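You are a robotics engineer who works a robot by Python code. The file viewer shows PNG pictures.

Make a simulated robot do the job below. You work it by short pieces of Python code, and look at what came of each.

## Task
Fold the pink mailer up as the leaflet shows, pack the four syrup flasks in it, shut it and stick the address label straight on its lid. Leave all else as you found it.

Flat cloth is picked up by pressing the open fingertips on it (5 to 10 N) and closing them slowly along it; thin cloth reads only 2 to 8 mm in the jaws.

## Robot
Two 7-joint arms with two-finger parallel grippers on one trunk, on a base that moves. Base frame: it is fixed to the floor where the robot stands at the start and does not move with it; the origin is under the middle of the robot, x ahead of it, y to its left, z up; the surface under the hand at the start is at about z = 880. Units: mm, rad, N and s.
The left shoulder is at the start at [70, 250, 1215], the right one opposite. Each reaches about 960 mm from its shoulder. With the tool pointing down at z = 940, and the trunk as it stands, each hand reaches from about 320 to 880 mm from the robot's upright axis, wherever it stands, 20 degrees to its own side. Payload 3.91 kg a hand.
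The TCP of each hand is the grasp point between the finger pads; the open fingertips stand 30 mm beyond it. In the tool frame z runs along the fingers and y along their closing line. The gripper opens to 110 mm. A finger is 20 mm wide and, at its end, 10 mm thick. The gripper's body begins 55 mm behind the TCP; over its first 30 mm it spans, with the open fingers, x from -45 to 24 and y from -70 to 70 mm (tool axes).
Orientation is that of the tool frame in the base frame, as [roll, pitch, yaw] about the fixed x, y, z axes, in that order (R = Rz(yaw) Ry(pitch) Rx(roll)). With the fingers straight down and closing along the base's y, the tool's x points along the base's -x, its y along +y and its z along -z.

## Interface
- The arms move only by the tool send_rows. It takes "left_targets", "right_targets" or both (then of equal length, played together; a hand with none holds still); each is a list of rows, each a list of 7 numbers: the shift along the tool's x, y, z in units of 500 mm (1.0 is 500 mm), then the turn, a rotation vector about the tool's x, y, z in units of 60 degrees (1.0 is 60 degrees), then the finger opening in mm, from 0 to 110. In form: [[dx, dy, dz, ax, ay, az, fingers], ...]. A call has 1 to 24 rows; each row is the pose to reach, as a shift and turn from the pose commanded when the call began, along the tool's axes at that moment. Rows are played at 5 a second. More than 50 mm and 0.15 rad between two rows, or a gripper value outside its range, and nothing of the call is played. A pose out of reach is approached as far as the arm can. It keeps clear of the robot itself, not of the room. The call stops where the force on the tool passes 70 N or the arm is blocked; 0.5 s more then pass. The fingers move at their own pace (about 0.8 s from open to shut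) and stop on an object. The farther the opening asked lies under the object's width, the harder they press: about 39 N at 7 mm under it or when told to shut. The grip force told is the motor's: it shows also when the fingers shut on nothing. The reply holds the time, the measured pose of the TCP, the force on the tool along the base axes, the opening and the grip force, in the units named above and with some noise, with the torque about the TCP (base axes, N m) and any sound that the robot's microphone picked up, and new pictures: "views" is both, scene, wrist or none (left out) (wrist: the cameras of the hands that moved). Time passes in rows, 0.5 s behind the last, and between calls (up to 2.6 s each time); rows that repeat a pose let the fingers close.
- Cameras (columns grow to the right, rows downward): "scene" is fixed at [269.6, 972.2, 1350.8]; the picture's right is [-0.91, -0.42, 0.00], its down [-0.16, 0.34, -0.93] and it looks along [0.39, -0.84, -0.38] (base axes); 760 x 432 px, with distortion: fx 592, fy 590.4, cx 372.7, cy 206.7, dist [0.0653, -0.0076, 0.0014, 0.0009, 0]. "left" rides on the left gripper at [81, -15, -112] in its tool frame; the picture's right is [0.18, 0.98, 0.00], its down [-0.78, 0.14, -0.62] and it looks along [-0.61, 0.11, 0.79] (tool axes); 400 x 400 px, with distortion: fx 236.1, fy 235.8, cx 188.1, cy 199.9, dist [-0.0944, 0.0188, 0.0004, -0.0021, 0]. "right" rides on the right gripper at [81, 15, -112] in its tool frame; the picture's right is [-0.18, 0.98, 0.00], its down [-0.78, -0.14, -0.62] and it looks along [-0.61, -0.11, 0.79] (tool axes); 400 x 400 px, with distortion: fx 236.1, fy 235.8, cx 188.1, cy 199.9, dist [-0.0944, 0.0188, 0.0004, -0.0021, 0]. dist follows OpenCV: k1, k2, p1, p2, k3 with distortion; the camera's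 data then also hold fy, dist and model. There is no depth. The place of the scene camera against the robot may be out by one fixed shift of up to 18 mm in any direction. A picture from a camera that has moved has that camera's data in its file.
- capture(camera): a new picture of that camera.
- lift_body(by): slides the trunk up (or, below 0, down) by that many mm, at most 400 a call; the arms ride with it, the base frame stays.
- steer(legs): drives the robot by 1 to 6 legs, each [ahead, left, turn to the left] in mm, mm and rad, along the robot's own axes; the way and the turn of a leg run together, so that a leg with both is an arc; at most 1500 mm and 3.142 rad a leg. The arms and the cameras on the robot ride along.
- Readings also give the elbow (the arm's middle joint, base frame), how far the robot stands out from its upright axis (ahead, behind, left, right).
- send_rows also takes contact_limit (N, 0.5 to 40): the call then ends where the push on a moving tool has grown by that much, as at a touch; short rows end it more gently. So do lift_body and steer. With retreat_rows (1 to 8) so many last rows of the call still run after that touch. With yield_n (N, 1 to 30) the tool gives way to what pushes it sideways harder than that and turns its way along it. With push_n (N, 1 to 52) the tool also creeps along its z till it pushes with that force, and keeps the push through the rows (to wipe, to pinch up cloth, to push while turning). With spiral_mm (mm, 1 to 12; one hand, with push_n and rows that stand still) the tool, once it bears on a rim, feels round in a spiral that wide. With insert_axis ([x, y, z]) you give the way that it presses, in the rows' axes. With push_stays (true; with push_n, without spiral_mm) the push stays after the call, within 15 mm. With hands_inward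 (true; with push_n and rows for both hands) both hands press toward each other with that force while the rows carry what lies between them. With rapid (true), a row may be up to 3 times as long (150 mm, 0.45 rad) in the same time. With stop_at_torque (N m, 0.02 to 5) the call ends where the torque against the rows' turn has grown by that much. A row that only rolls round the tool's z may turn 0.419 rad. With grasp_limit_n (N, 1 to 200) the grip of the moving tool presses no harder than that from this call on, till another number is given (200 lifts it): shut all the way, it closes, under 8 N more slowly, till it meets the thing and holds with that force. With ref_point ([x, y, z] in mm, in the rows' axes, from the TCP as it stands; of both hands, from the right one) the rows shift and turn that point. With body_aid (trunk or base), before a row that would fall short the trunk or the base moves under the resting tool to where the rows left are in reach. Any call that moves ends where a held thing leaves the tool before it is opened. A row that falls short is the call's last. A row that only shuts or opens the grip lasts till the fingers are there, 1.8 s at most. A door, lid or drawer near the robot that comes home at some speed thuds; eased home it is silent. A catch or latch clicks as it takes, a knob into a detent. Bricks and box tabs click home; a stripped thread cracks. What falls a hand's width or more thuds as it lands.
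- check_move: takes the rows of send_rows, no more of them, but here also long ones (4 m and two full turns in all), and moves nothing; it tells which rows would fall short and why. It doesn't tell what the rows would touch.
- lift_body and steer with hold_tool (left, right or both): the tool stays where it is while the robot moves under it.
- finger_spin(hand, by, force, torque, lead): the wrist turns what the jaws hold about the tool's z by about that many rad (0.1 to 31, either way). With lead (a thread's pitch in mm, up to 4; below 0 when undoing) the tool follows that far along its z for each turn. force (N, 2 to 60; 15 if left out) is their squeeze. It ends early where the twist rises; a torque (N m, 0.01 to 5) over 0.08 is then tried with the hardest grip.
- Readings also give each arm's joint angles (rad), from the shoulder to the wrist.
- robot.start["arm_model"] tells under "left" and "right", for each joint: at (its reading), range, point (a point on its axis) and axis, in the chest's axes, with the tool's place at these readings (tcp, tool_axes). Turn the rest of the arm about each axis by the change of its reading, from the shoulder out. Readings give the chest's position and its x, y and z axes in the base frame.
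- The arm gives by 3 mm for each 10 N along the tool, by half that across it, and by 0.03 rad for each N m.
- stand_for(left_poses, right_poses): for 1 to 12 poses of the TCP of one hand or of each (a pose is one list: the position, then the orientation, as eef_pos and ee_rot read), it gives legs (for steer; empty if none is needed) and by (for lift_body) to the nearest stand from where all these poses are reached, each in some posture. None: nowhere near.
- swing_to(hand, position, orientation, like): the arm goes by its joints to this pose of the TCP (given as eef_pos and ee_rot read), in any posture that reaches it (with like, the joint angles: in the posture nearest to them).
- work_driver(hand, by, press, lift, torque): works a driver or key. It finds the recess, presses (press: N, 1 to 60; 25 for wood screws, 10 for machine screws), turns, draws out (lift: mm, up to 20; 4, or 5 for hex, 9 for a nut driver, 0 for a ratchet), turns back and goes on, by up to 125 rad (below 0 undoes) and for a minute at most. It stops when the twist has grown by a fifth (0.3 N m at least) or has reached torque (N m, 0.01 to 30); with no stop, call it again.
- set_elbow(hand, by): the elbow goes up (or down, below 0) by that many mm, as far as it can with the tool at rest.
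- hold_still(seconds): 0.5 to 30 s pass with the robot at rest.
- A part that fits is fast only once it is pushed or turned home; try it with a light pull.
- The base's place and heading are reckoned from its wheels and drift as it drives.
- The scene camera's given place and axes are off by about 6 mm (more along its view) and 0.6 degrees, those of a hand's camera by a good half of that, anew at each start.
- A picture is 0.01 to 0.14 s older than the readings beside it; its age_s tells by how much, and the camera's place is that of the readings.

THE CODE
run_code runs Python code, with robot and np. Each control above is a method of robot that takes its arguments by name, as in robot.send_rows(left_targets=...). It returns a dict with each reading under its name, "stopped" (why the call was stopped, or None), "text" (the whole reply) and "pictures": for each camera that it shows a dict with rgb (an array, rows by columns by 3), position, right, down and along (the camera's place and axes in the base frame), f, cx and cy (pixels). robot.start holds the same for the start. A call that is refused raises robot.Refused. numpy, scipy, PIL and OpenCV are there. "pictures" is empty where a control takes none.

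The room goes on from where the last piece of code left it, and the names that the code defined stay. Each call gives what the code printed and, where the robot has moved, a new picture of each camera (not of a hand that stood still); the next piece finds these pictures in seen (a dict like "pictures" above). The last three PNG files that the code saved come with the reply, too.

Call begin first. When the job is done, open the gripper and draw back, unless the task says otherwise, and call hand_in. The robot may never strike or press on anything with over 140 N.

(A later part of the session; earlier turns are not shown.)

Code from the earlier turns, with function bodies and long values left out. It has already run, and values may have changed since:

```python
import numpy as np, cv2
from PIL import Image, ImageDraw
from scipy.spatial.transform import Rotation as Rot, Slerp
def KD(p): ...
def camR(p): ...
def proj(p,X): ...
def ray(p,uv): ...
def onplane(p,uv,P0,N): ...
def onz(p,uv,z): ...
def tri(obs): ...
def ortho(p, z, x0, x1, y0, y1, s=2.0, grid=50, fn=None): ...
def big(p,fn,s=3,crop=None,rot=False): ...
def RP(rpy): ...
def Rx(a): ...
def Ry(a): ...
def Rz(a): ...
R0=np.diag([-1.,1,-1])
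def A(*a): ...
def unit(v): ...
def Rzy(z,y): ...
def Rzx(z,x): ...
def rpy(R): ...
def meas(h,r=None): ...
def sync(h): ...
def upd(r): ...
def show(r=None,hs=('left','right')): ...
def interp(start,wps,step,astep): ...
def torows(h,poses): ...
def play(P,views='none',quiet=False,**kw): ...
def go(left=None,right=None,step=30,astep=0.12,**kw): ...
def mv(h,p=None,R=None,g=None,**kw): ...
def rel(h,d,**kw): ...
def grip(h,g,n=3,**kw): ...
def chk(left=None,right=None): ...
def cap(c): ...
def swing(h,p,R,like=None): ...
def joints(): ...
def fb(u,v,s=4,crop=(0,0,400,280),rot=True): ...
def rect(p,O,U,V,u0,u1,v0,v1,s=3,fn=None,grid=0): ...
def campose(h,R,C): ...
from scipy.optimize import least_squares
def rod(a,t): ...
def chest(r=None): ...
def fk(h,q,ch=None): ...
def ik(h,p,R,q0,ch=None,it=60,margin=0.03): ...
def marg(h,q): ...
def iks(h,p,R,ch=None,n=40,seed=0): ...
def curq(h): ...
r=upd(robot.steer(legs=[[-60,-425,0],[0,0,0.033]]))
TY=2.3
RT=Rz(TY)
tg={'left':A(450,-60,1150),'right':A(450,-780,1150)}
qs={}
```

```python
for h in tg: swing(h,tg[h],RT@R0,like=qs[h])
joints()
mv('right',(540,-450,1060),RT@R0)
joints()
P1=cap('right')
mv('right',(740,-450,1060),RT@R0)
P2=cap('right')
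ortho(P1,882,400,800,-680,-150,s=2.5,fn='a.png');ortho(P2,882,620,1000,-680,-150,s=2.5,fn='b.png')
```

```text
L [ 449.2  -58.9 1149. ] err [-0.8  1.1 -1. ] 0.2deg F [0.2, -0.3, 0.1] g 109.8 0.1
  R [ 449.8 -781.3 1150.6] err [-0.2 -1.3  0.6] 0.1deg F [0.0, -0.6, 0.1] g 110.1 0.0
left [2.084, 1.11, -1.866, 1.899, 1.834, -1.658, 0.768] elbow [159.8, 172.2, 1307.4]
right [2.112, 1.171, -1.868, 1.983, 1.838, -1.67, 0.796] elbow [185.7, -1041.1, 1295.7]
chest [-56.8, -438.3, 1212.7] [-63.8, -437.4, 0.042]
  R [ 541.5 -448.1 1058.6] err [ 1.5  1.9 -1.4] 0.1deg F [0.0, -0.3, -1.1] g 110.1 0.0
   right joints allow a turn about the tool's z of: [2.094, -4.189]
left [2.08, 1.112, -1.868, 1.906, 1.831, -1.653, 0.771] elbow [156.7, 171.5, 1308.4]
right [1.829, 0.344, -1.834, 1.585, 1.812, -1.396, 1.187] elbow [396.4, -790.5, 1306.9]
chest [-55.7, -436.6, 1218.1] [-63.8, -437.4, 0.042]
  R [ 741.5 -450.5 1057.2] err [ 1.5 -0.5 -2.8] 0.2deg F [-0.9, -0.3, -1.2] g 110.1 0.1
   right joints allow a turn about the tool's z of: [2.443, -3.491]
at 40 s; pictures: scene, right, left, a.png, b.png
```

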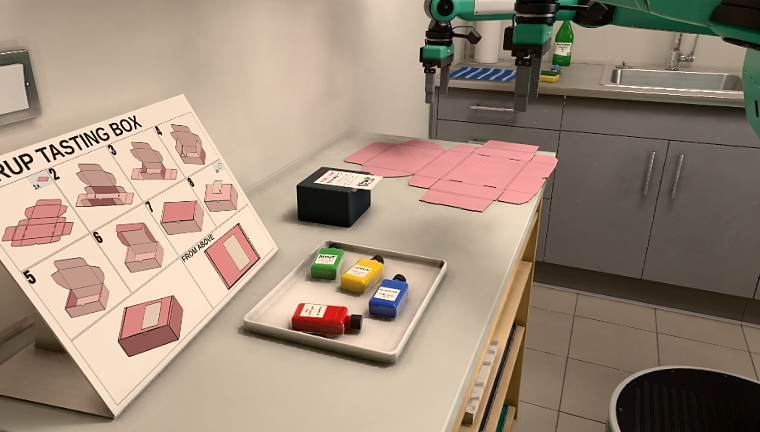

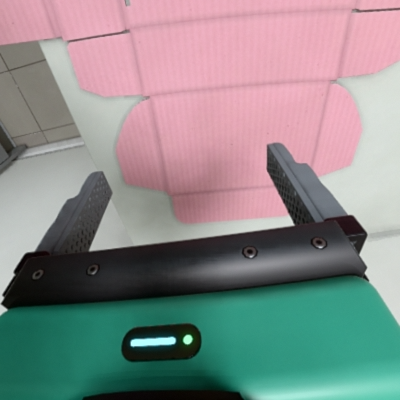

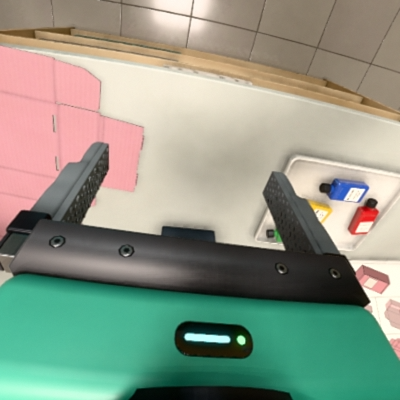

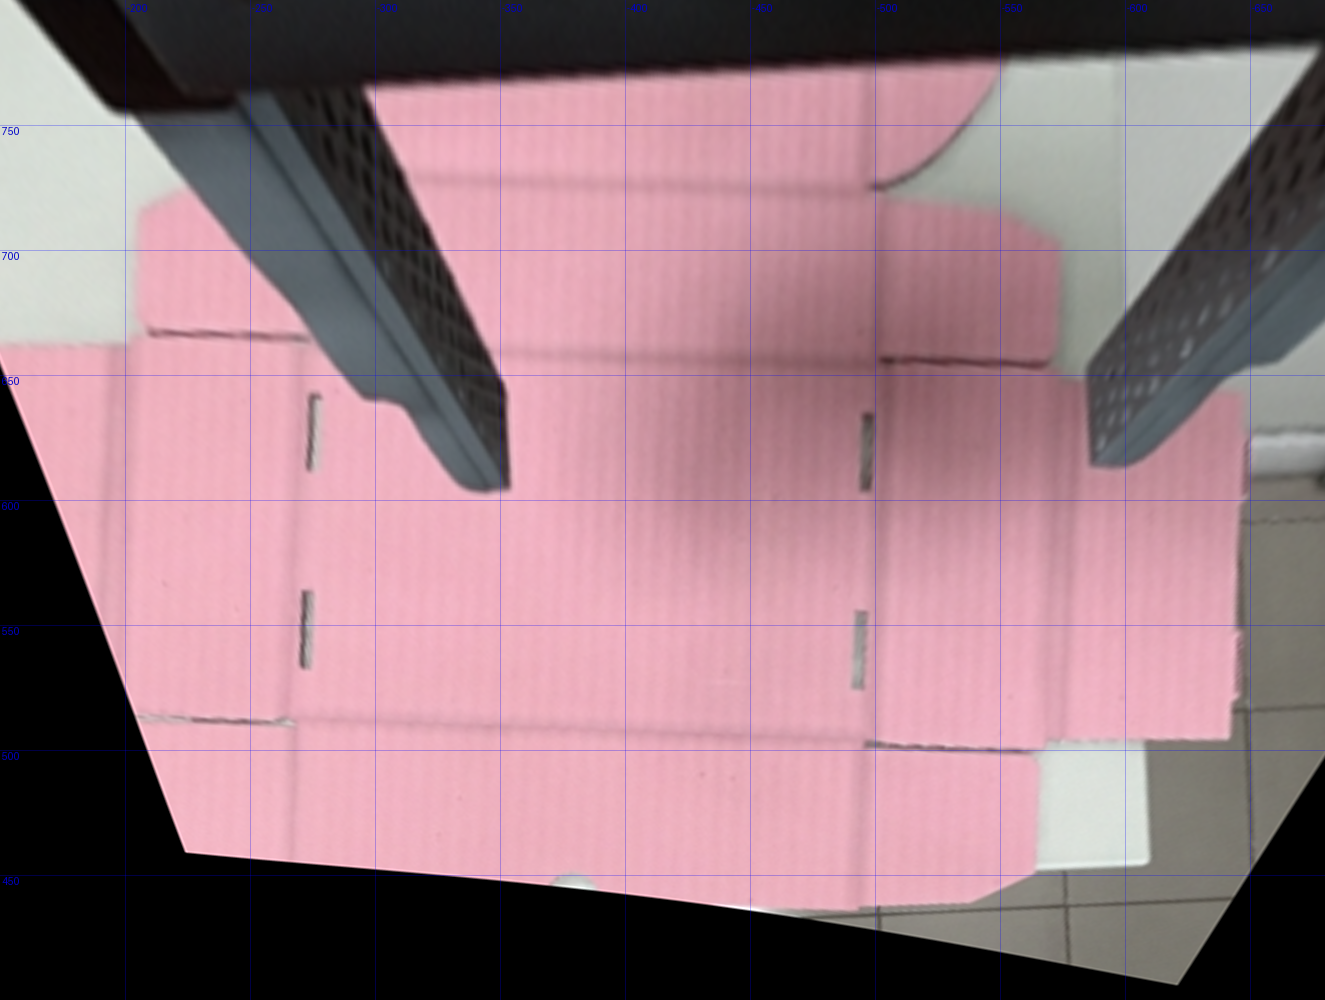

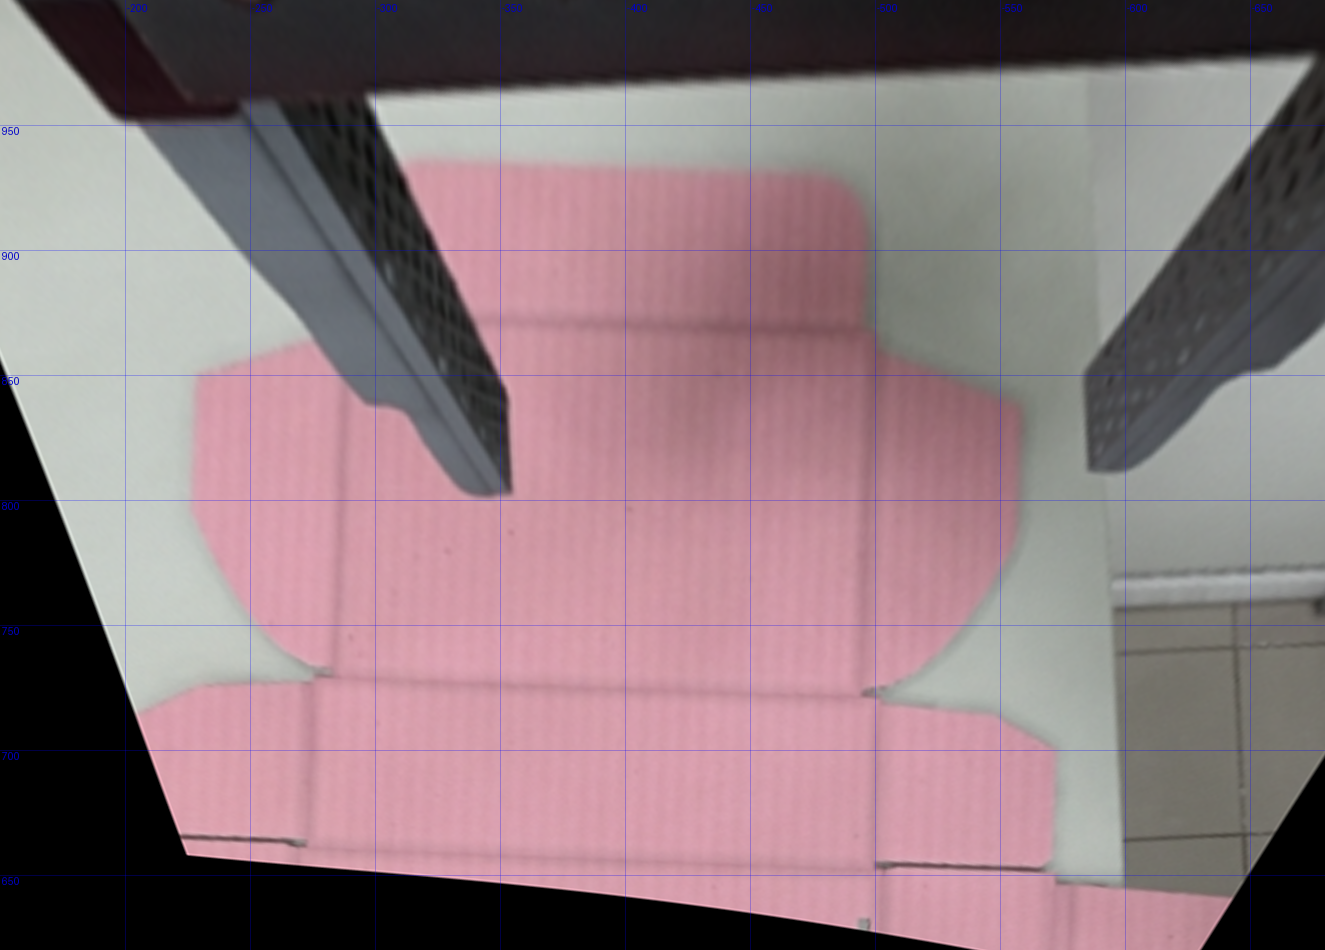

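```python
def touch(h,d,lim=3,step=4,**kw):
    r=rel(h,d,step=step,contact_limit=lim,**kw); return r
grip('right',0,n=2)
mv('right',(900,-548,935),RT@R0)
r=touch('right',(0,0,-34)); print(r['text'])
r=upd(robot.hold_still(seconds=1)); show(r,['right'])
rel('right',(0,0,25))
mv('right',(820,-470,935),RT@R0)
r=touch('right',(0,0,-34))
r=upd(robot.hold_still(seconds=1)); show(r,['right'])
rel('right',(0,0,25))
mv('right',(583,-385,935),RT@R0)
r=touch('right',(0,0,-34))
r=upd(robot.hold_still(seconds=1)); show(r,['right'])
```

```text
R [ 740.1 -451.5 1057.1] err [ 0.1 -1.5 -2.9] 0.3deg F [0.6, -0.1, -0.3] g 0.1 30.0
   right joints allow a turn about the tool's z of: [2.443, -3.491]
  R [ 761.2 -461.6 1043.2] err [-138.8   86.4  108.2] 0.0deg F [-0.1, 1.1, -0.5] g 0.1 30.2
   right hand out of reach, approached as far as the arm can: row 2 (row 2: the arm is stretched; short by 29.0 mm and 0.0 rad) | right joints allow a turn about the tool's z of: [2.618, -3.316]
  R [ 759.9 -462.3 1009.9] err [-1.3 -0.7  0.7] 0.0deg F [0.5, 0.3, 0.6] g 0.1 30.1
   right joints allow a turn about the tool's z of: [2.618, -3.316]
time_s: 45.3
left_eef_pos: [449.0, -58.4, 1149.6]
left_ee_rot: [-3.139, -0.002, -3.101]
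left_ft_force: [0.8, 1.0, -0.2]
left_moment: [-0.02, 0.0, -0.02]
left_grip_width: 109.8
left_finger_force: 0.0
left_joint angles: [2.082, 1.112, -1.868, 1.906, 1.833, -1.655, 0.773]
left_elbow: [157.2, 170.9, 1306.5]
right_eef_pos: [759.9, -462.3, 1009.9]
right_ee_rot: [3.141, 0.0, -3.101]
right_ft_force: [0.5, 0.3, 0.6]
right_moment: [0.01, -0.04, -0.01]
right_grip_width: 0.1
right_finger_force: 30.1
right_joint angles: [1.578, -0.134, -1.773, 0.248, 1.772, -1.524, 0.377]
right_elbow: [413.0, -595.1, 1214.5]
right joints allow a turn about the tool's z of: [2.618, -3.316]
trunk travel left (down, up): [-651.0, 289.0]
robot x, y, heading: [-63.8, -437.4, 0.042]
stands out: [870.0, 290.0, 682.0, 315.0]
chest position: [-54.8, -435.5, 1215.8]
chest axes: [[0.9992, 0.0398, -0.0044], [-0.0398, 0.9992, -0.002], [0.0043, 0.0021, 1.0]]
  R [ 760.9 -462.  1009.9] err [-0.3 -0.4  0.7] 0.0deg F [0.2, 0.0, -0.1] g 0.1 30.4
  R [ 759.9 -463.  1034. ] err [-1.3 -1.4 -0.2] 0.0deg F [0.5, 0.8, -0.1] g 0.1 30.5
   right joints allow a turn about the tool's z of: [2.618, -3.316]
  R [ 762.1 -461.7 1030.4] err [-57.9   8.3  95.4] 0.1deg F [0.0, 0.1, -0.1] g 0.1 30.5
   right hand out of reach, approached as far as the arm can: row 1 (row 1: the arm is stretched; short by 24.0 mm and 0.0 rad) | right joints allow a turn about the tool's z of: [2.618, -3.142]
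  R [ 760.5 -463.2  996.5] err [-1.6 -1.5  0.1] 0.1deg F [0.3, -0.6, -0.2] g 0.1 30.6
   right joints allow a turn about the tool's z of: [2.618, -3.316]
  R [ 759.8 -462.9  998.3] err [-2.3 -1.2  1.9] 0.0deg F [0.4, -0.1, -0.1] g 0.1 29.5
  R [ 762.7 -463.2 1022.7] err [ 0.6 -1.5  1.3] 0.0deg F [0.2, 0.4, -0.5] g 0.1 29.9
   right joints allow a turn about the tool's z of: [2.618, -3.316]
  R [ 583.4 -387.   935.7] err [ 0.4 -2.   0.7] 0.1deg F [0.4, 0.2, 0.4] g 0.1 29.9
   right joints allow a turn about the tool's z of: [1.92, -4.014]
  R [ 580.1 -387.8  912.5] err [-2.9 -2.8 11.5] 0.1deg F [-0.7, 1.1, 0.5] g 0.1 29.7
  STOP stopped in row 8 (right hand): the force on the tool changed by as much as was asked; the commanded pose now lies on the row's line, as far along as the tool got
   right joints allow a turn about the tool's z of: [1.92, -4.014] | stopped in row 8 (right hand): the force on the tool changed by as much as was asked; the commanded pose now lies on the row's line, as far along as the tool got
  R [ 580.2 -387.8  912.5] err [0.1 0.  0. ] 0.0deg F [-0.2, 0.1, 0.7] g 0.1 30.3
at 59 s; pictures: scene, right
```

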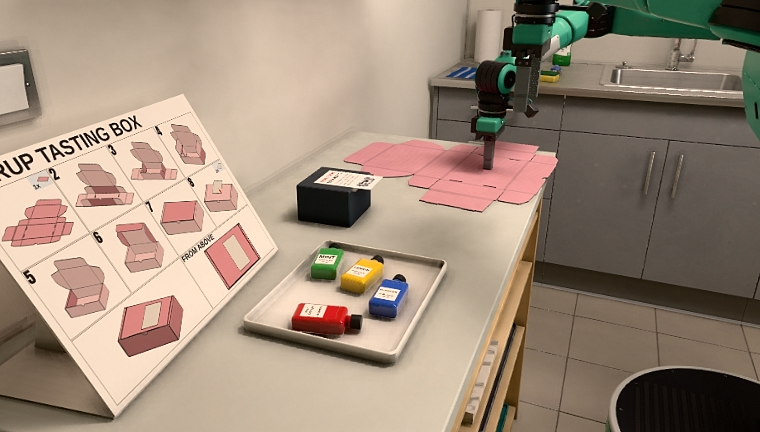

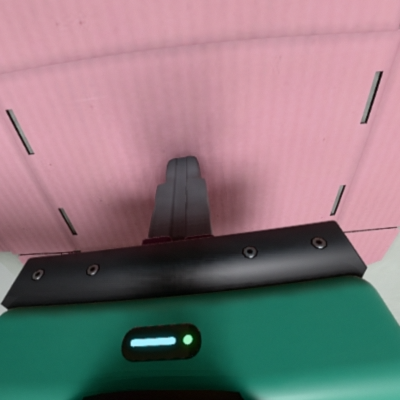

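```python
class Halt(Exception): pass
_play0=play
def play(P,ok=False,**kw):
    r=_play0(P,**kw)
    if r['bad'] and not (ok or ('contact_limit' in kw and r['stopped'] and 'changed by as much' in r['stopped'] and ok is not None)): raise Halt(r['stopped'] or 'short')
    return r
r=robot.capture(camera='right'); print(r['text'])
L=[]
for i in range(8):
    r=upd(robot.hold_still(seconds=0.5)); L.append(np.r_[r['right_eef_pos'],r['right_ft_force'],r['chest position']])
print(np.array(L))
P3=r and cap('right')
print(proj(P3,meas('right')[0]+meas('right')[1]@A(10,0,30)))
ortho(P3,882.5,480,700,-540,-230,s=4,fn='a.png',grid=20)
rel('right',(0,0,25))
mv('right',(478,-588,935),RT@R0)
r=touch('right',(0,0,-34))
r=upd(robot.hold_still(seconds=1)); show(r,['right'])
rel('right',(0,0,25))
```

```text
taken
[[ 580.3 -387.8  912.5    0.5   -0.2    1.   -55.6 -436.5 1212.6]
 [ 580.3 -387.8  912.5    0.1    0.1    0.   -55.6 -436.5 1212.6]
 [ 580.3 -387.8  912.5   -0.7    0.9   -0.2  -55.6 -436.5 1212.6]
 [ 580.3 -387.8  912.5    0.3    0.4   -1.5  -55.6 -436.5 1212.6]
 [ 580.3 -387.8  912.5    0.4    0.     0.1  -55.6 -436.5 1212.6]
 [ 580.3 -387.8  912.5   -0.4    0.4   -0.6  -55.6 -436.5 1212.6]
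 [ 580.3 -387.8  912.5    1.    -0.2   -0.1  -55.6 -436.5 1212.6]
 [ 580.3 -387.8  912.5   -0.4    0.3    0.3  -55.6 -436.5 1212.6]]
[[184.18 152.91]]
  R [ 580.2 -387.7  937.8] err [0.1 0.1 0.3] 0.0deg F [0.4, -0.9, -0.4] g 0.1 29.6
   right joints allow a turn about the tool's z of: [1.92, -4.014]
  R [ 477.9 -588.1  935.3] err [-0.1 -0.1  0.3] 0.2deg F [0.6, 0.0, 0.1] g 0.1 29.8
   right joints allow a turn about the tool's z of: [1.745, -4.189]
  R [ 479.  -587.9  910.1] err [1.  0.1 9.1] 0.2deg F [-0.3, 0.4, 0.2] g 0.1 30.0
  STOP stopped in row 8 (right hand): the force on the tool changed by as much as was asked; the commanded pose now lies on the row's line, as far along as the tool got
   right joints allow a turn about the tool's z of: [1.745, -4.189] | stopped in row 8 (right hand): the force on the tool changed by as much as was asked; the commanded pose now lies on the row's line, as far along as the tool got
  R [ 479.  -588.   910.3] err [ 0.  -0.1  0.2] 0.1deg F [-0.1, 0.2, 0.4] g 0.1 29.7
  R [ 480.8 -585.   936. ] err [1.8 2.9 0.9] 0.1deg F [-0.1, 0.2, -0.3] g 0.1 30.1
   right joints allow a turn about the tool's z of: [1.745, -4.189]
at 71 s; pictures: scene, right, a.png
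```

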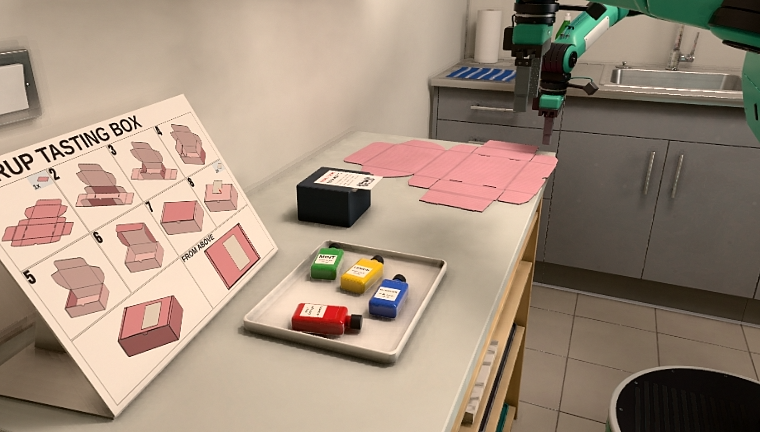

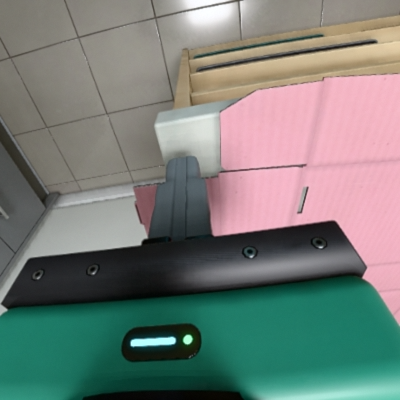

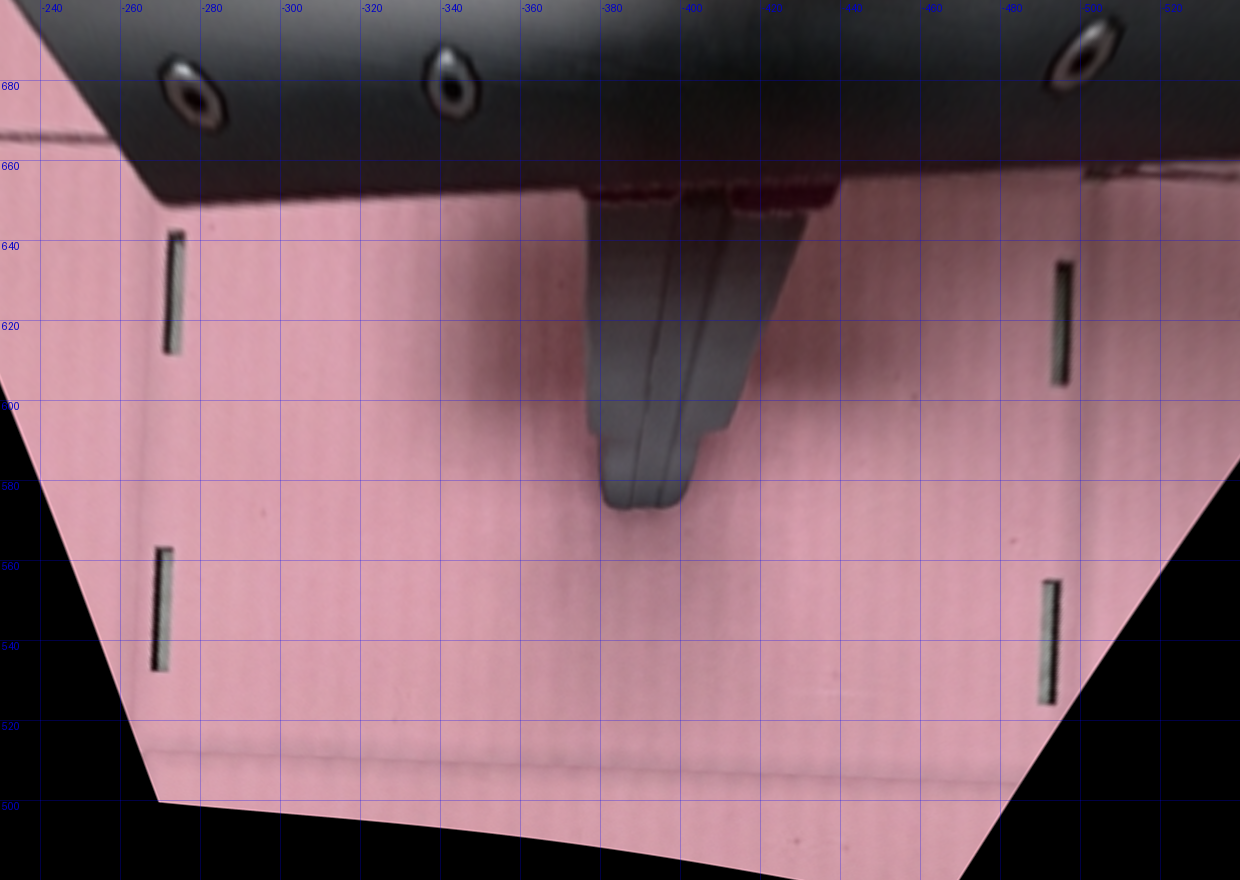

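```python
def snap(h):
    r=upd(robot.hold_still(seconds=0.5)); p=cap(h); p['tcp'],p['R']=meas(h); p['hand']=h; return p
CAL={'left':[],'right':[]}
C0=A(583.5,-384,882.5)
def calviews(h,lst):
    for yaw,tilt,dist in lst:
        R=Rz(yaw)@Ry(tilt)@R0
        d=unit(R@A(-0.3,0.08 if h=='left' else -0.08,0.95))
        P=campose(h,R,C0-d*dist)
        assert P[2]>935,P
        mv(h,P,R,quiet=True)
        CAL[h].append(snap(h))
rel('right',(0,0,60),quiet=True)
calviews('right',[(0,0,230),(0,15,330),(45,0,260),(90,0,300),(90,-15,300),(30,-20,300),(-40,0,260),(-75,10,300)])
mv('right',(470,-720,1100),RT@R0)
calviews('left',[(0,15,330),(0,0,230),(-45,0,260),(-90,0,300),(-90,-15,300),(-30,-20,300),(40,0,260),(75,10,300)])
mv('left',(470,-150,1100),RT@R0)
def sheet(ims,fn,n=4):
    w,hh=ims[0].size; I=Image.new('RGB',(w*n,hh*((len(ims)+n-1)//n)))
    for i,im in enumerate(ims): I.paste(im,(w*(i%n),hh*(i//n)))
    I.save(fn)
sheet([big(p,None,1,(0,0,400,260)) for h in CAL for p in CAL[h]],'a.png')
```

```text
R [ 471.7 -722.6 1099. ] err [ 1.7 -2.6 -1. ] 0.3deg F [0.4, 0.5, 0.0] g 0.1 30.2
   right joints allow a turn about the tool's z of: [2.094, -3.84]
  L [ 470.3 -149.1 1098.3] err [ 0.3  0.9 -1.7] 0.3deg F [-0.3, -0.5, -0.7] g 109.8 0.1
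   left joints allow a turn about the tool's z of: [3.84, -2.094]
at 117 s; pictures: scene, right, left, a.png
```

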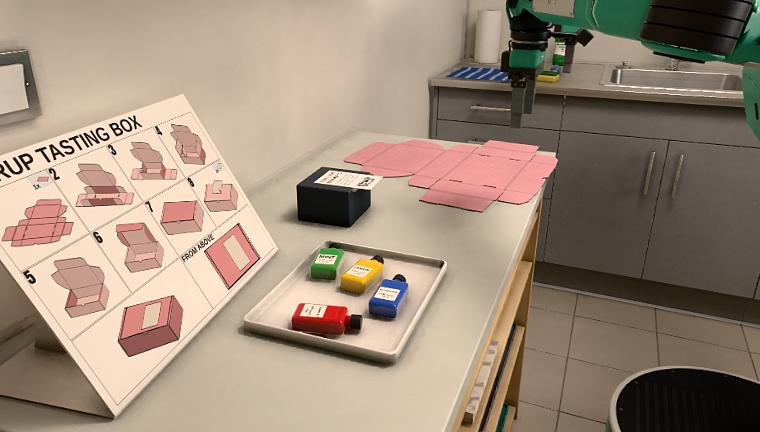

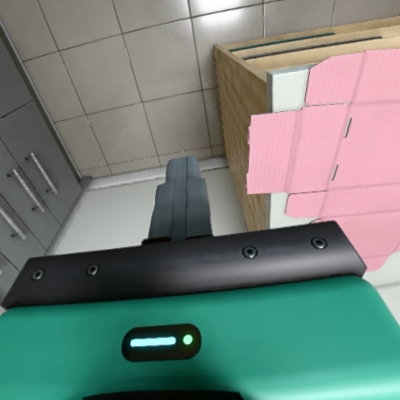

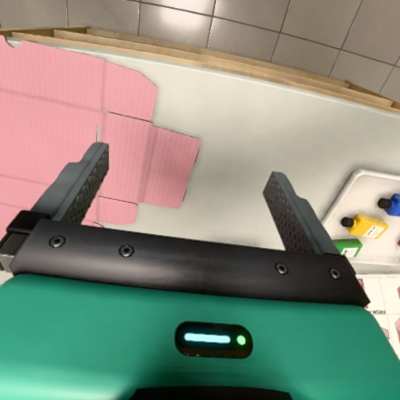

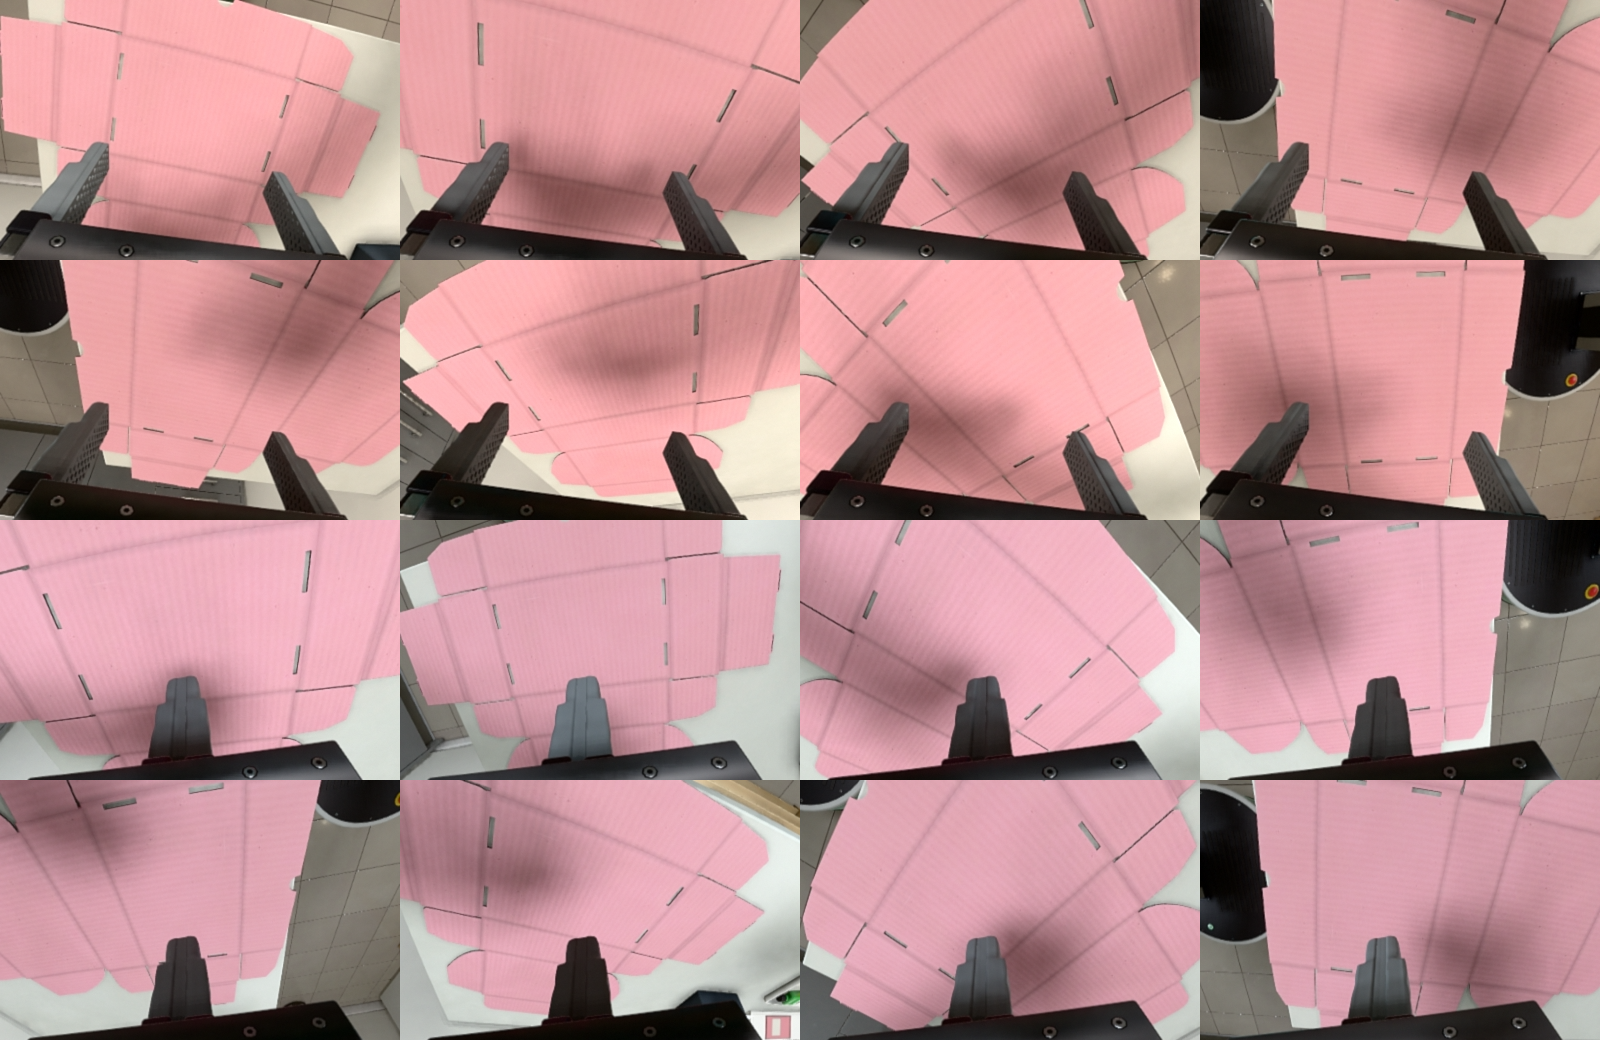

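```python
SL=np.array([[39.7,110.6],[-39.7,110.6],[39.7,-110.6],[-39.7,-110.6]])
def slots(c,yaw): return np.c_[SL@Rz(yaw)[:2,:2].T+c[:2],np.full(4,882.5)]
def findslot(p,X,yaw,w=22,hh=10):
    Rr=Rz(yaw); I=np.array(rect(p,X,Rr[:,0],Rr[:,1],-w,w,-hh,hh,4)).astype(float)
    uv=proj(p,[X+Rr[:,0]*a+Rr[:,1]*b for a in(-w,w) for b in(-hh,hh)])
    if uv.min()<1 or uv.max()>398: return None
    red=I[...,0]-I[...,1]; bg=np.percentile(red,70)
    m=(red<bg*0.55).astype(np.uint8)
    n,lab,st,ce=cv2.connectedComponentsWithStats(m)
    if n<2: return None
    k=1+np.argmax(st[1:,4]); x,y,ww,h2,ar=st[k]
    if not(24*4<ww<37*4 and h2<9*4) or x==0 or y==0 or x+ww>=m.shape[1] or y+h2>=m.shape[0]: return None
    return X+Rr[:,0]*(-w+ce[k][0]/4)+Rr[:,1]*(hh-ce[k][1]/4)
OBS=[]
P3['tcp'],P3['R'],P3['hand']=A(580.3,-387.8,912.5),RT@R0,'right'
for h in CAL:
    for p in CAL[h]:
        for k,X in enumerate(slots(C0,-2)):
            f=findslot(p,X,-2)
            if f is not None: OBS.append((h,p,k,proj(p,f)[0]))
print(len(OBS))
def corr(p,c):
    q=dict(p); M=camR(p); M2=Rot.from_rotvec(c[3:]).as_matrix()@M
    q['position']=p['position']+c[:3]@M; q['right'],q['down'],q['along']=M2; return q
def res(x):
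    S_=x[12:20].reshape(4,2); o=[]
    for h,p,k,uv in OBS:
        c=x[:6] if h=='left' else x[6:12]
        o+=list(proj(corr(p,c),np.r_[S_[k],x[20]])[0]-uv)
    return np.r_[o,x[:3]/4*.5,x[6:9]/4*.5,x[3:6]/.008*.5,x[9:12]/.008*.5,(x[20]-882.3)/.5*.5]
x0=np.r_[np.zeros(12),slots(C0,-2)[:,:2].ravel(),882.3]
print(np.std(res(x0)))
s=least_squares(res,x0,loss='soft_l1',f_scale=0.7,x_scale='jac'); print(np.std(s.fun[:-13])); print(s.x[:3],np.degrees(s.x[3:6]),s.x[6:9],np.degrees(s.x[9:12])); print(s.x[12:20].reshape(4,2),s.x[20])
CC={'left':s.x[:6],'right':s.x[6:12]}
for h in CC:
    p=corr(CAL[h][0],CC[h]); print(h,p['R'].T@(p['position']-p['tcp']))
    print(proj(p,p['tcp']+np.array([[10,0,30],[10,55,30],[10,-55,30]])@p['R'].T))
```

```text
34
2.4055804190616477
0.6231836311675261
[-0.46 -6.65 -1.67] [1.09 0.28 0.07] [ 4.29 -0.46 -0.66] [-0.03  0.06  0.01]
[[ 626.86 -270.44]
 [ 548.12 -267.54]
 [ 618.83 -491.26]
 [ 539.5  -488.17]] 882.5554215514591
left [  86.56  -15.36 -110.13]
[[191.71 158.8 ]
 [268.38 171.81]
 [108.94 145.75]]
right [  80.75   19.19 -112.88]
[[179.51 154.46]
 [262.2  141.43]
 [102.84 167.53]]
at 117 s; pictures: none, as the robot has not moved
```

```python
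_snap0=snap
def snap(h): return corr(_snap0(h),CC[h])
Rr=Rz(90)@Ry(-55)@R0
go(left=[((500,-250,1030),R0,0)],right=[((500,-600,1080),Rr,110)])
p=snap('right'); P,R=meas('left')
I1=rect(p,P,R[:,0],-R[:,2],-130,130,-50,280,3,grid=20)
mv('left',None,Rz(-90)@R0,110)
p=snap('right'); P,R=meas('left')
I2=rect(p,P,R[:,1],-R[:,2],-130,130,-50,280,3,grid=20)
sheet([I1,I2],'a.png',2)
```

```text
L [ 500.3 -249.5 1030.9] err [0.3 0.5 0.9] 0.2deg F [-0.2, 0.8, 0.7] g 0.1 30.7
  R [ 499.9 -599.  1080.7] err [-0.1  1.   0.7] 0.2deg F [-0.1, -0.2, 0.2] g 109.8 0.1
   left joints allow a turn about the tool's z of: [4.014, -1.92] | right joints allow a turn about the tool's z of: [4.363, -2.094]
  L [ 499.1 -248.8 1029.8] err [-0.9  1.2 -0.2] 0.3deg F [-0.5, 0.1, 0.1] g 110.0 0.0
   left joints allow a turn about the tool's z of: [2.443, -3.491]
at 125 s; pictures: scene, right, left, a.png
```

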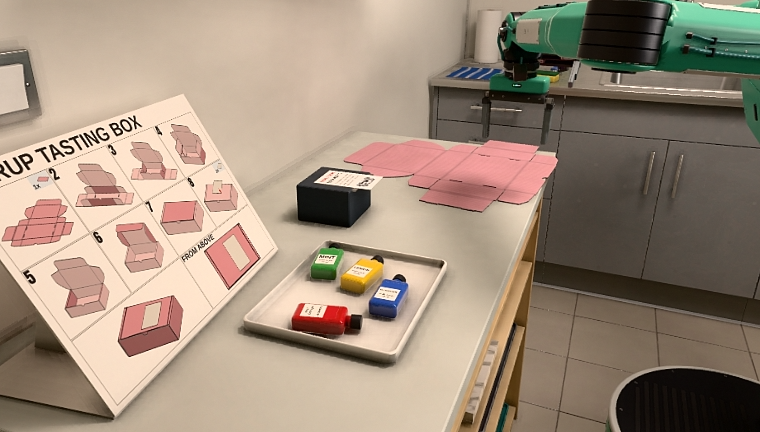

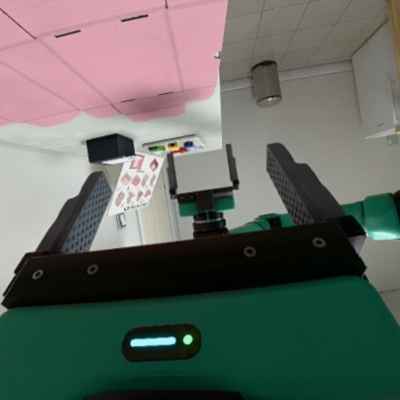

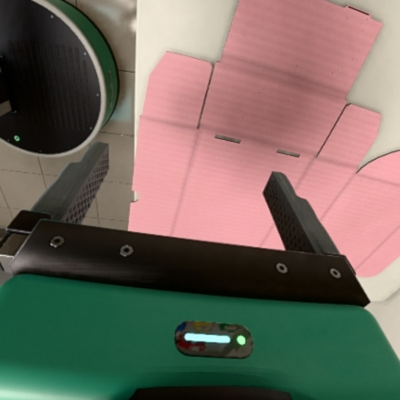

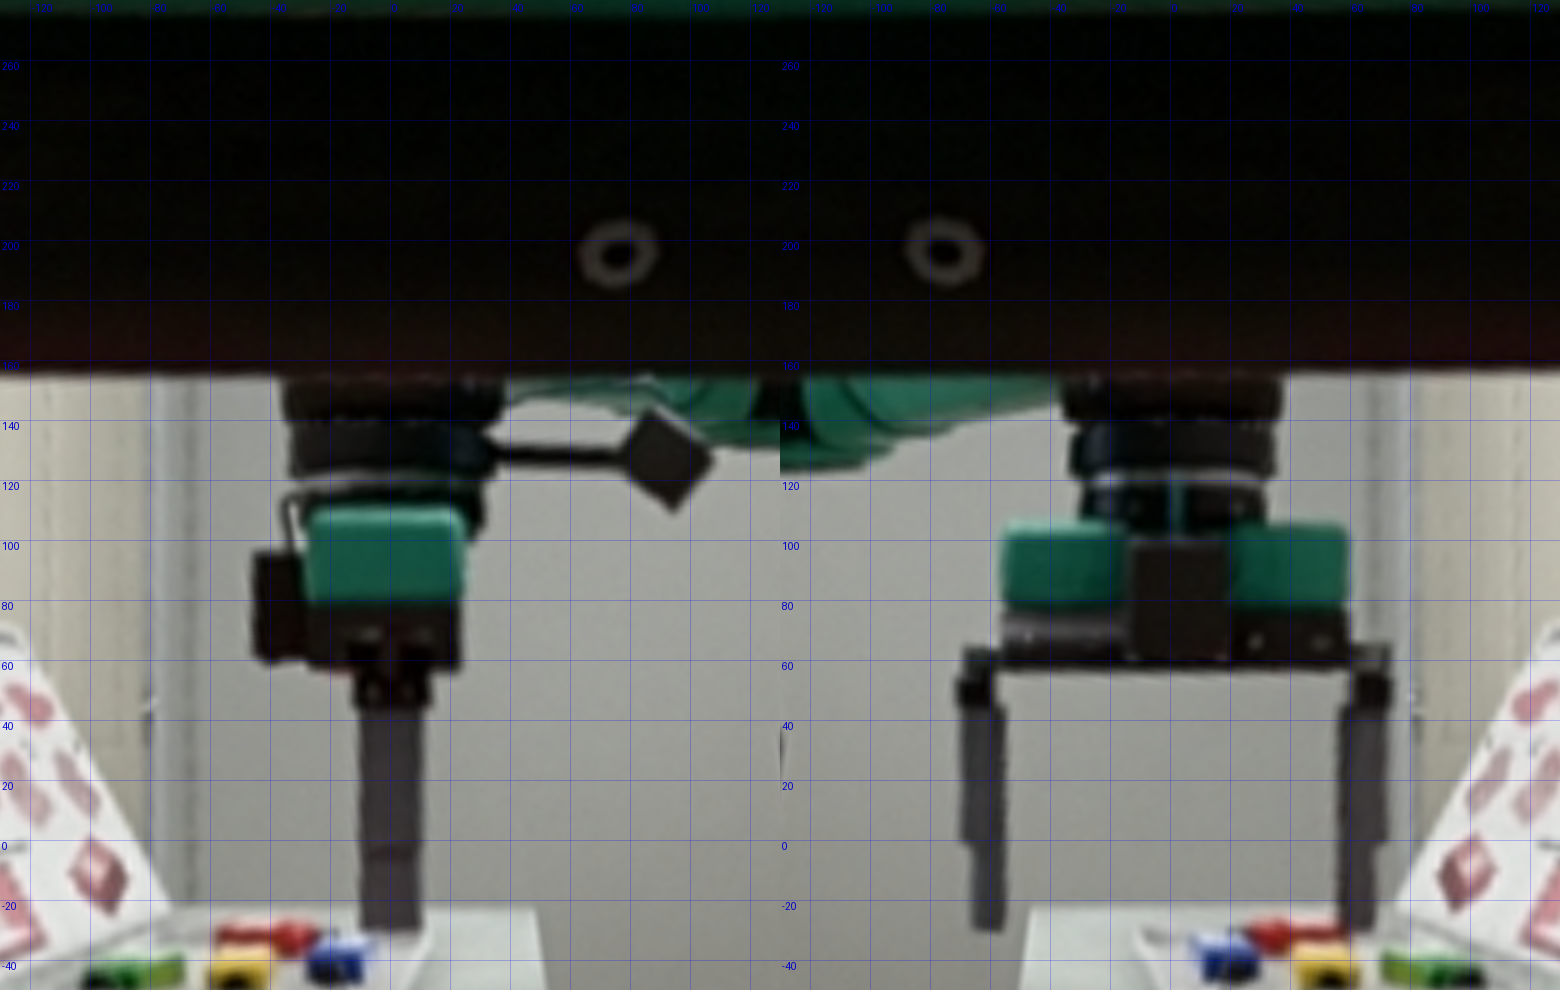

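```python
lib4=r'''
ZT=880.2; TH=2.4
HU,HV,HW=74.7,116.0,68.0
def hinge(T,p,ax,ang):
    Rm=rod(unit(ax),np.radians(ang)); M=np.eye(4); M[:3,:3]=Rm; M[:3,3]=np.array(p,float)-Rm@np.array(p,float); return T@M
def frames(B):
    T=np.eye(4); T[:3,:3]=Rz(B['yaw']); T[:3,3]=[B['x'],B['y'],ZT+TH/2]
    g=lambda k:B.get(k,0); F={'base':T}
    F['front']=hinge(T,(-HU,0,0),(0,1,0),g('front'))
    F['back']=hinge(T,(HU,0,0),(0,-1,0),g('back'))
    F['lid']=hinge(F['back'],(HU+HW,0,0),(0,-1,0),g('lid'))
    F['tuck']=hinge(F['lid'],(HU+HW+146,0,0),(0,-1,0),g('tuck'))
    for n,s in(('L',1),('R',-1)):
        F['fe'+n]=hinge(F['front'],(0,s*113.3,0),(s,0,0),g('fe'+n))
        F['be'+n]=hinge(F['back'],(0,s*113.3,0),(s,0,0),g('be'+n))
        F['wing'+n]=hinge(F['lid'],(0,s*104.5,0),(s,0,0),g('wing'+n))
        F['side'+n]=hinge(T,(0,s*HV,0),(s,0,0),g('side'+n))
        F['strip'+n]=hinge(F['side'+n],(0,s*185,0),(s,0,0),g('strip'+n))
        F['in'+n]=hinge(F['strip'+n],(0,s*192.5,0),(s,0,0),g('in'+n))
    return F
PAN={'base':[(-HU,-HV),(HU,-HV),(HU,HV),(-HU,HV)],
 'front':[(-HU,-113.3),(-HU,113.3),(-HU-HW,113.3),(-HU-HW,-113.3)],
 'back':[(HU,-113.3),(HU,113.3),(HU+HW,113.3),(HU+HW,-113.3)],
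 'lid':[(142.7,-104.5),(142.7,104.5),(288.7,104.5),(288.7,-104.5)],
 'tuck':[(288.7,-101),(288.7,101),(331,101),(345,95),(351,81),(351,-81),(345,-95),(331,-101)]}
for n,s in(('L',1),('R',-1)):
    m=lambda L:[(a,s*b) for a,b in L]
    PAN['fe'+n]=m([(-77,113.3),(-77,184),(-125,184),(-139,160),(-140,113.3)])
    PAN['be'+n]=m([(77,113.3),(77,184),(125,184),(139,160),(140,113.3)])
    PAN['wing'+n]=m([(145,104.5),(146,115),(158,133),(180,151),(208,165),(261,165.5),(280,108),(286,104.5)])
    PAN['side'+n]=m([(-76,HV),(76,HV),(76,185),(-76,185)])
    PAN['strip'+n]=m([(-72,185),(72,185),(72,192.5),(-72,192.5)])
    PAN['in'+n]=m([(-72,192.5),(72,192.5),(69.5,259.5),(-69.5,259.5)])
def tf(T,P): P=np.atleast_2d(np.array(P,float)); P=np.c_[P,np.zeros((len(P),3-P.shape[1]))]; return P@T[:3,:3].T+T[:3,3]
def W(u,v,w,B=None):
    B=B or BX; return Rz(B['yaw'])@A(u,v,0)+A(B['x'],B['y'],ZT+w)
def UVW(P,B=None):
    B=B or BX; return (np.array(P,float)-A(B['x'],B['y'],ZT))@Rz(B['yaw'])
def RB(B=None): return Rz((B or BX)['yaw'])
def overlay(p,B=None,s=3,crop=None,rot=False,only=None,fn=None,col=(0,70,255,200),hands=()):
    B=B or BX; crop=crop or (0,0,p['rgb'].shape[1],p['rgb'].shape[0])
    I=big(p,None,s,crop); d=ImageDraw.Draw(I,'RGBA'); F=frames(B)
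    def poly(P,col):
        for a,b in zip(P,np.roll(P,-1,0)):
            uv=proj(p,a+np.linspace(0,1,12)[:,None]*(b-a))
            if uv.min()<-5000: continue
            d.line([tuple(q) for q in (uv+0.5-crop[:2])*s],fill=col,width=1)
    for k,P in PAN.items():
        if only is None or k in only: poly(tf(F[k],P),col)
    if only is None or 'base' in only:
        for c in SL: poly(tf(F['base'],[(c[0]+a,c[1]+b,TH/2) for a,b in((-15.5,-2.3),(15.5,-2.3),(15.5,2.3),(-15.5,2.3))]),col)
    if rot: I=I.rotate(180)
    if fn: I.save(fn)
    return I
def inpoly(P,poly): 
    c=np.array(poly,np.float32); return np.array([cv2.pointPolygonTest(c,(float(a),float(b)),False)>=0 for a,b in P])
PPTS={}
for k,P in PAN.items():
    P=np.array(P,float); lo,hi=P.min(0),P.max(0)
    G=np.array([(a,b) for a in np.arange(lo[0],hi[0],5) for b in np.arange(lo[1],hi[1],5)])
    E=np.concatenate([a+np.linspace(0,1,max(2,int(np.linalg.norm(b-a)/2.5)))[:,None]*(b-a) for a,b in zip(P,np.roll(P,-1,0))])
    PPTS[k]=np.r_[G[inpoly(G,P)],E]
def handboxes(h,g):
    cy=-15 if h=='left' else 15; a=g/2
    return {'tip+':((-10,a,0),(10,a+10,30)),'tip-':((-10,-a-10,0),(10,-a,30)),
     'fin+':((-10,a,-45),(10,a+14,0)),'fin-':((-10,-a-14,-45),(10,-a,0)),
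     'car+':((-13,a+2,-62),(13,a+16,-44)),'car-':((-13,-a-16,-62),(13,-a-2,-44)),
     'body':((-26,-56,-108),(24,56,-55)),'mot':((-45,-18,-98),(-26,18,-57)),'wrist':((-36,-36,-225),(36,36,-108)),
     'cam':((75,cy-22,-146),(109,cy+22,-108)),'stick':((30,cy-8,-134),(80,cy+8,-123))}
def sdbox(P,lo,hi):
    c=(A(*lo)+A(*hi))/2; e=(A(*hi)-A(*lo))/2; q=np.abs(P-c)-e
    return np.linalg.norm(np.maximum(q,0),axis=1)+np.minimum(q.max(1),0)
def clear(h,p,R,g,B=None,thr=6,skip=()):
    F=frames(B or BX); out=[]; hb=handboxes(h,g)
    for k in PAN:
        if k in skip: continue
        Q=(tf(F[k],PPTS[k])-p)@R
        best=min((sdbox(Q,*b).min()-TH/2,n) for n,b in hb.items())
        if best[0]<thr: out.append('%s/%s %.0f'%(k,best[1],best[0]))
    for n,(lo,hi) in hb.items():
        G=np.array([(a,b,c) for a in np.linspace(lo[0],hi[0],4) for b in np.linspace(lo[1],hi[1],5) for c in np.linspace(lo[2],hi[2],6)])@R.T+p
        Q=(G-TC)@Rz(TYAW); dd=sdbox(Q,(0,0,-900),(600,1270,0)).min()
        if dd<thr and not(n.startswith('tip') and dd>1.0): out.append('TABLE/%s %.0f'%(n,dd))
    return out
def handpts(h,p,R,g):
    return np.concatenate([np.array([(a,b,c) for a in np.linspace(lo[0],hi[0],4) for b in np.linspace(lo[1],hi[1],6) for c in np.linspace(lo[2],hi[2],6)]) for lo,hi in handboxes(h,g).values()])@R.T+p
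def handgap(l,r):
    Q=(handpts('left',*l)-r[0])@r[1]
    return min((round(sdbox(Q,*b).min()),n) for n,b in handboxes('right',r[2]).items())
def tcp(tip,R,off=(0,0,30)): return np.array(tip,float)-R@A(*off)
'''
open('lib4.py','w').write(lib4); exec(lib4)
Sx=s.x[12:20].reshape(4,2) if hasattr(s,'x') else np.array([[626.86,-270.44],[548.12,-267.54],[618.83,-491.26],[539.5,-488.17]])
BX={'x':Sx[:,0].mean(),'y':Sx[:,1].mean(),'yaw':-2.15}
print(BX)
mv('left',(480,-150,1080),RT@R0)
mv('right',(530,-600,1080),RT@R0)
pr=snap('right'); pl=snap('left')
ortho(pr,ZT,420,800,-680,-400,s=3,fn='a.png',grid=20)
ortho(pl,ZT,380,600,-330,120,s=3,fn='b.png',grid=20)
sheet([overlay(corr(CAL['left'][0],CC['left']),crop=(0,0,400,260),s=3.5,rot=True),overlay(corr(CAL['right'][5],CC['right']),crop=(0,0,400,260),s=3.5,rot=True)],'c.png',1)
```

```text
{'x': np.float64(583.3275), 'y': np.float64(-379.3525), 'yaw': -2.15}
  L [ 480.5 -149.  1081. ] err [0.5 1.  1. ] 0.4deg F [0.7, 0.2, -0.2] g 110.0 0.2
   left joints allow a turn about the tool's z of: [3.84, -2.094]
  R [ 531.2 -598.2 1080.8] err [1.2 1.8 0.8] 0.2deg F [-0.2, 0.4, 1.2] g 109.8 0.1
   right joints allow a turn about the tool's z of: [1.92, -4.014]
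at 133 s; pictures: scene, right, left, a.png, b.png, c.png
```

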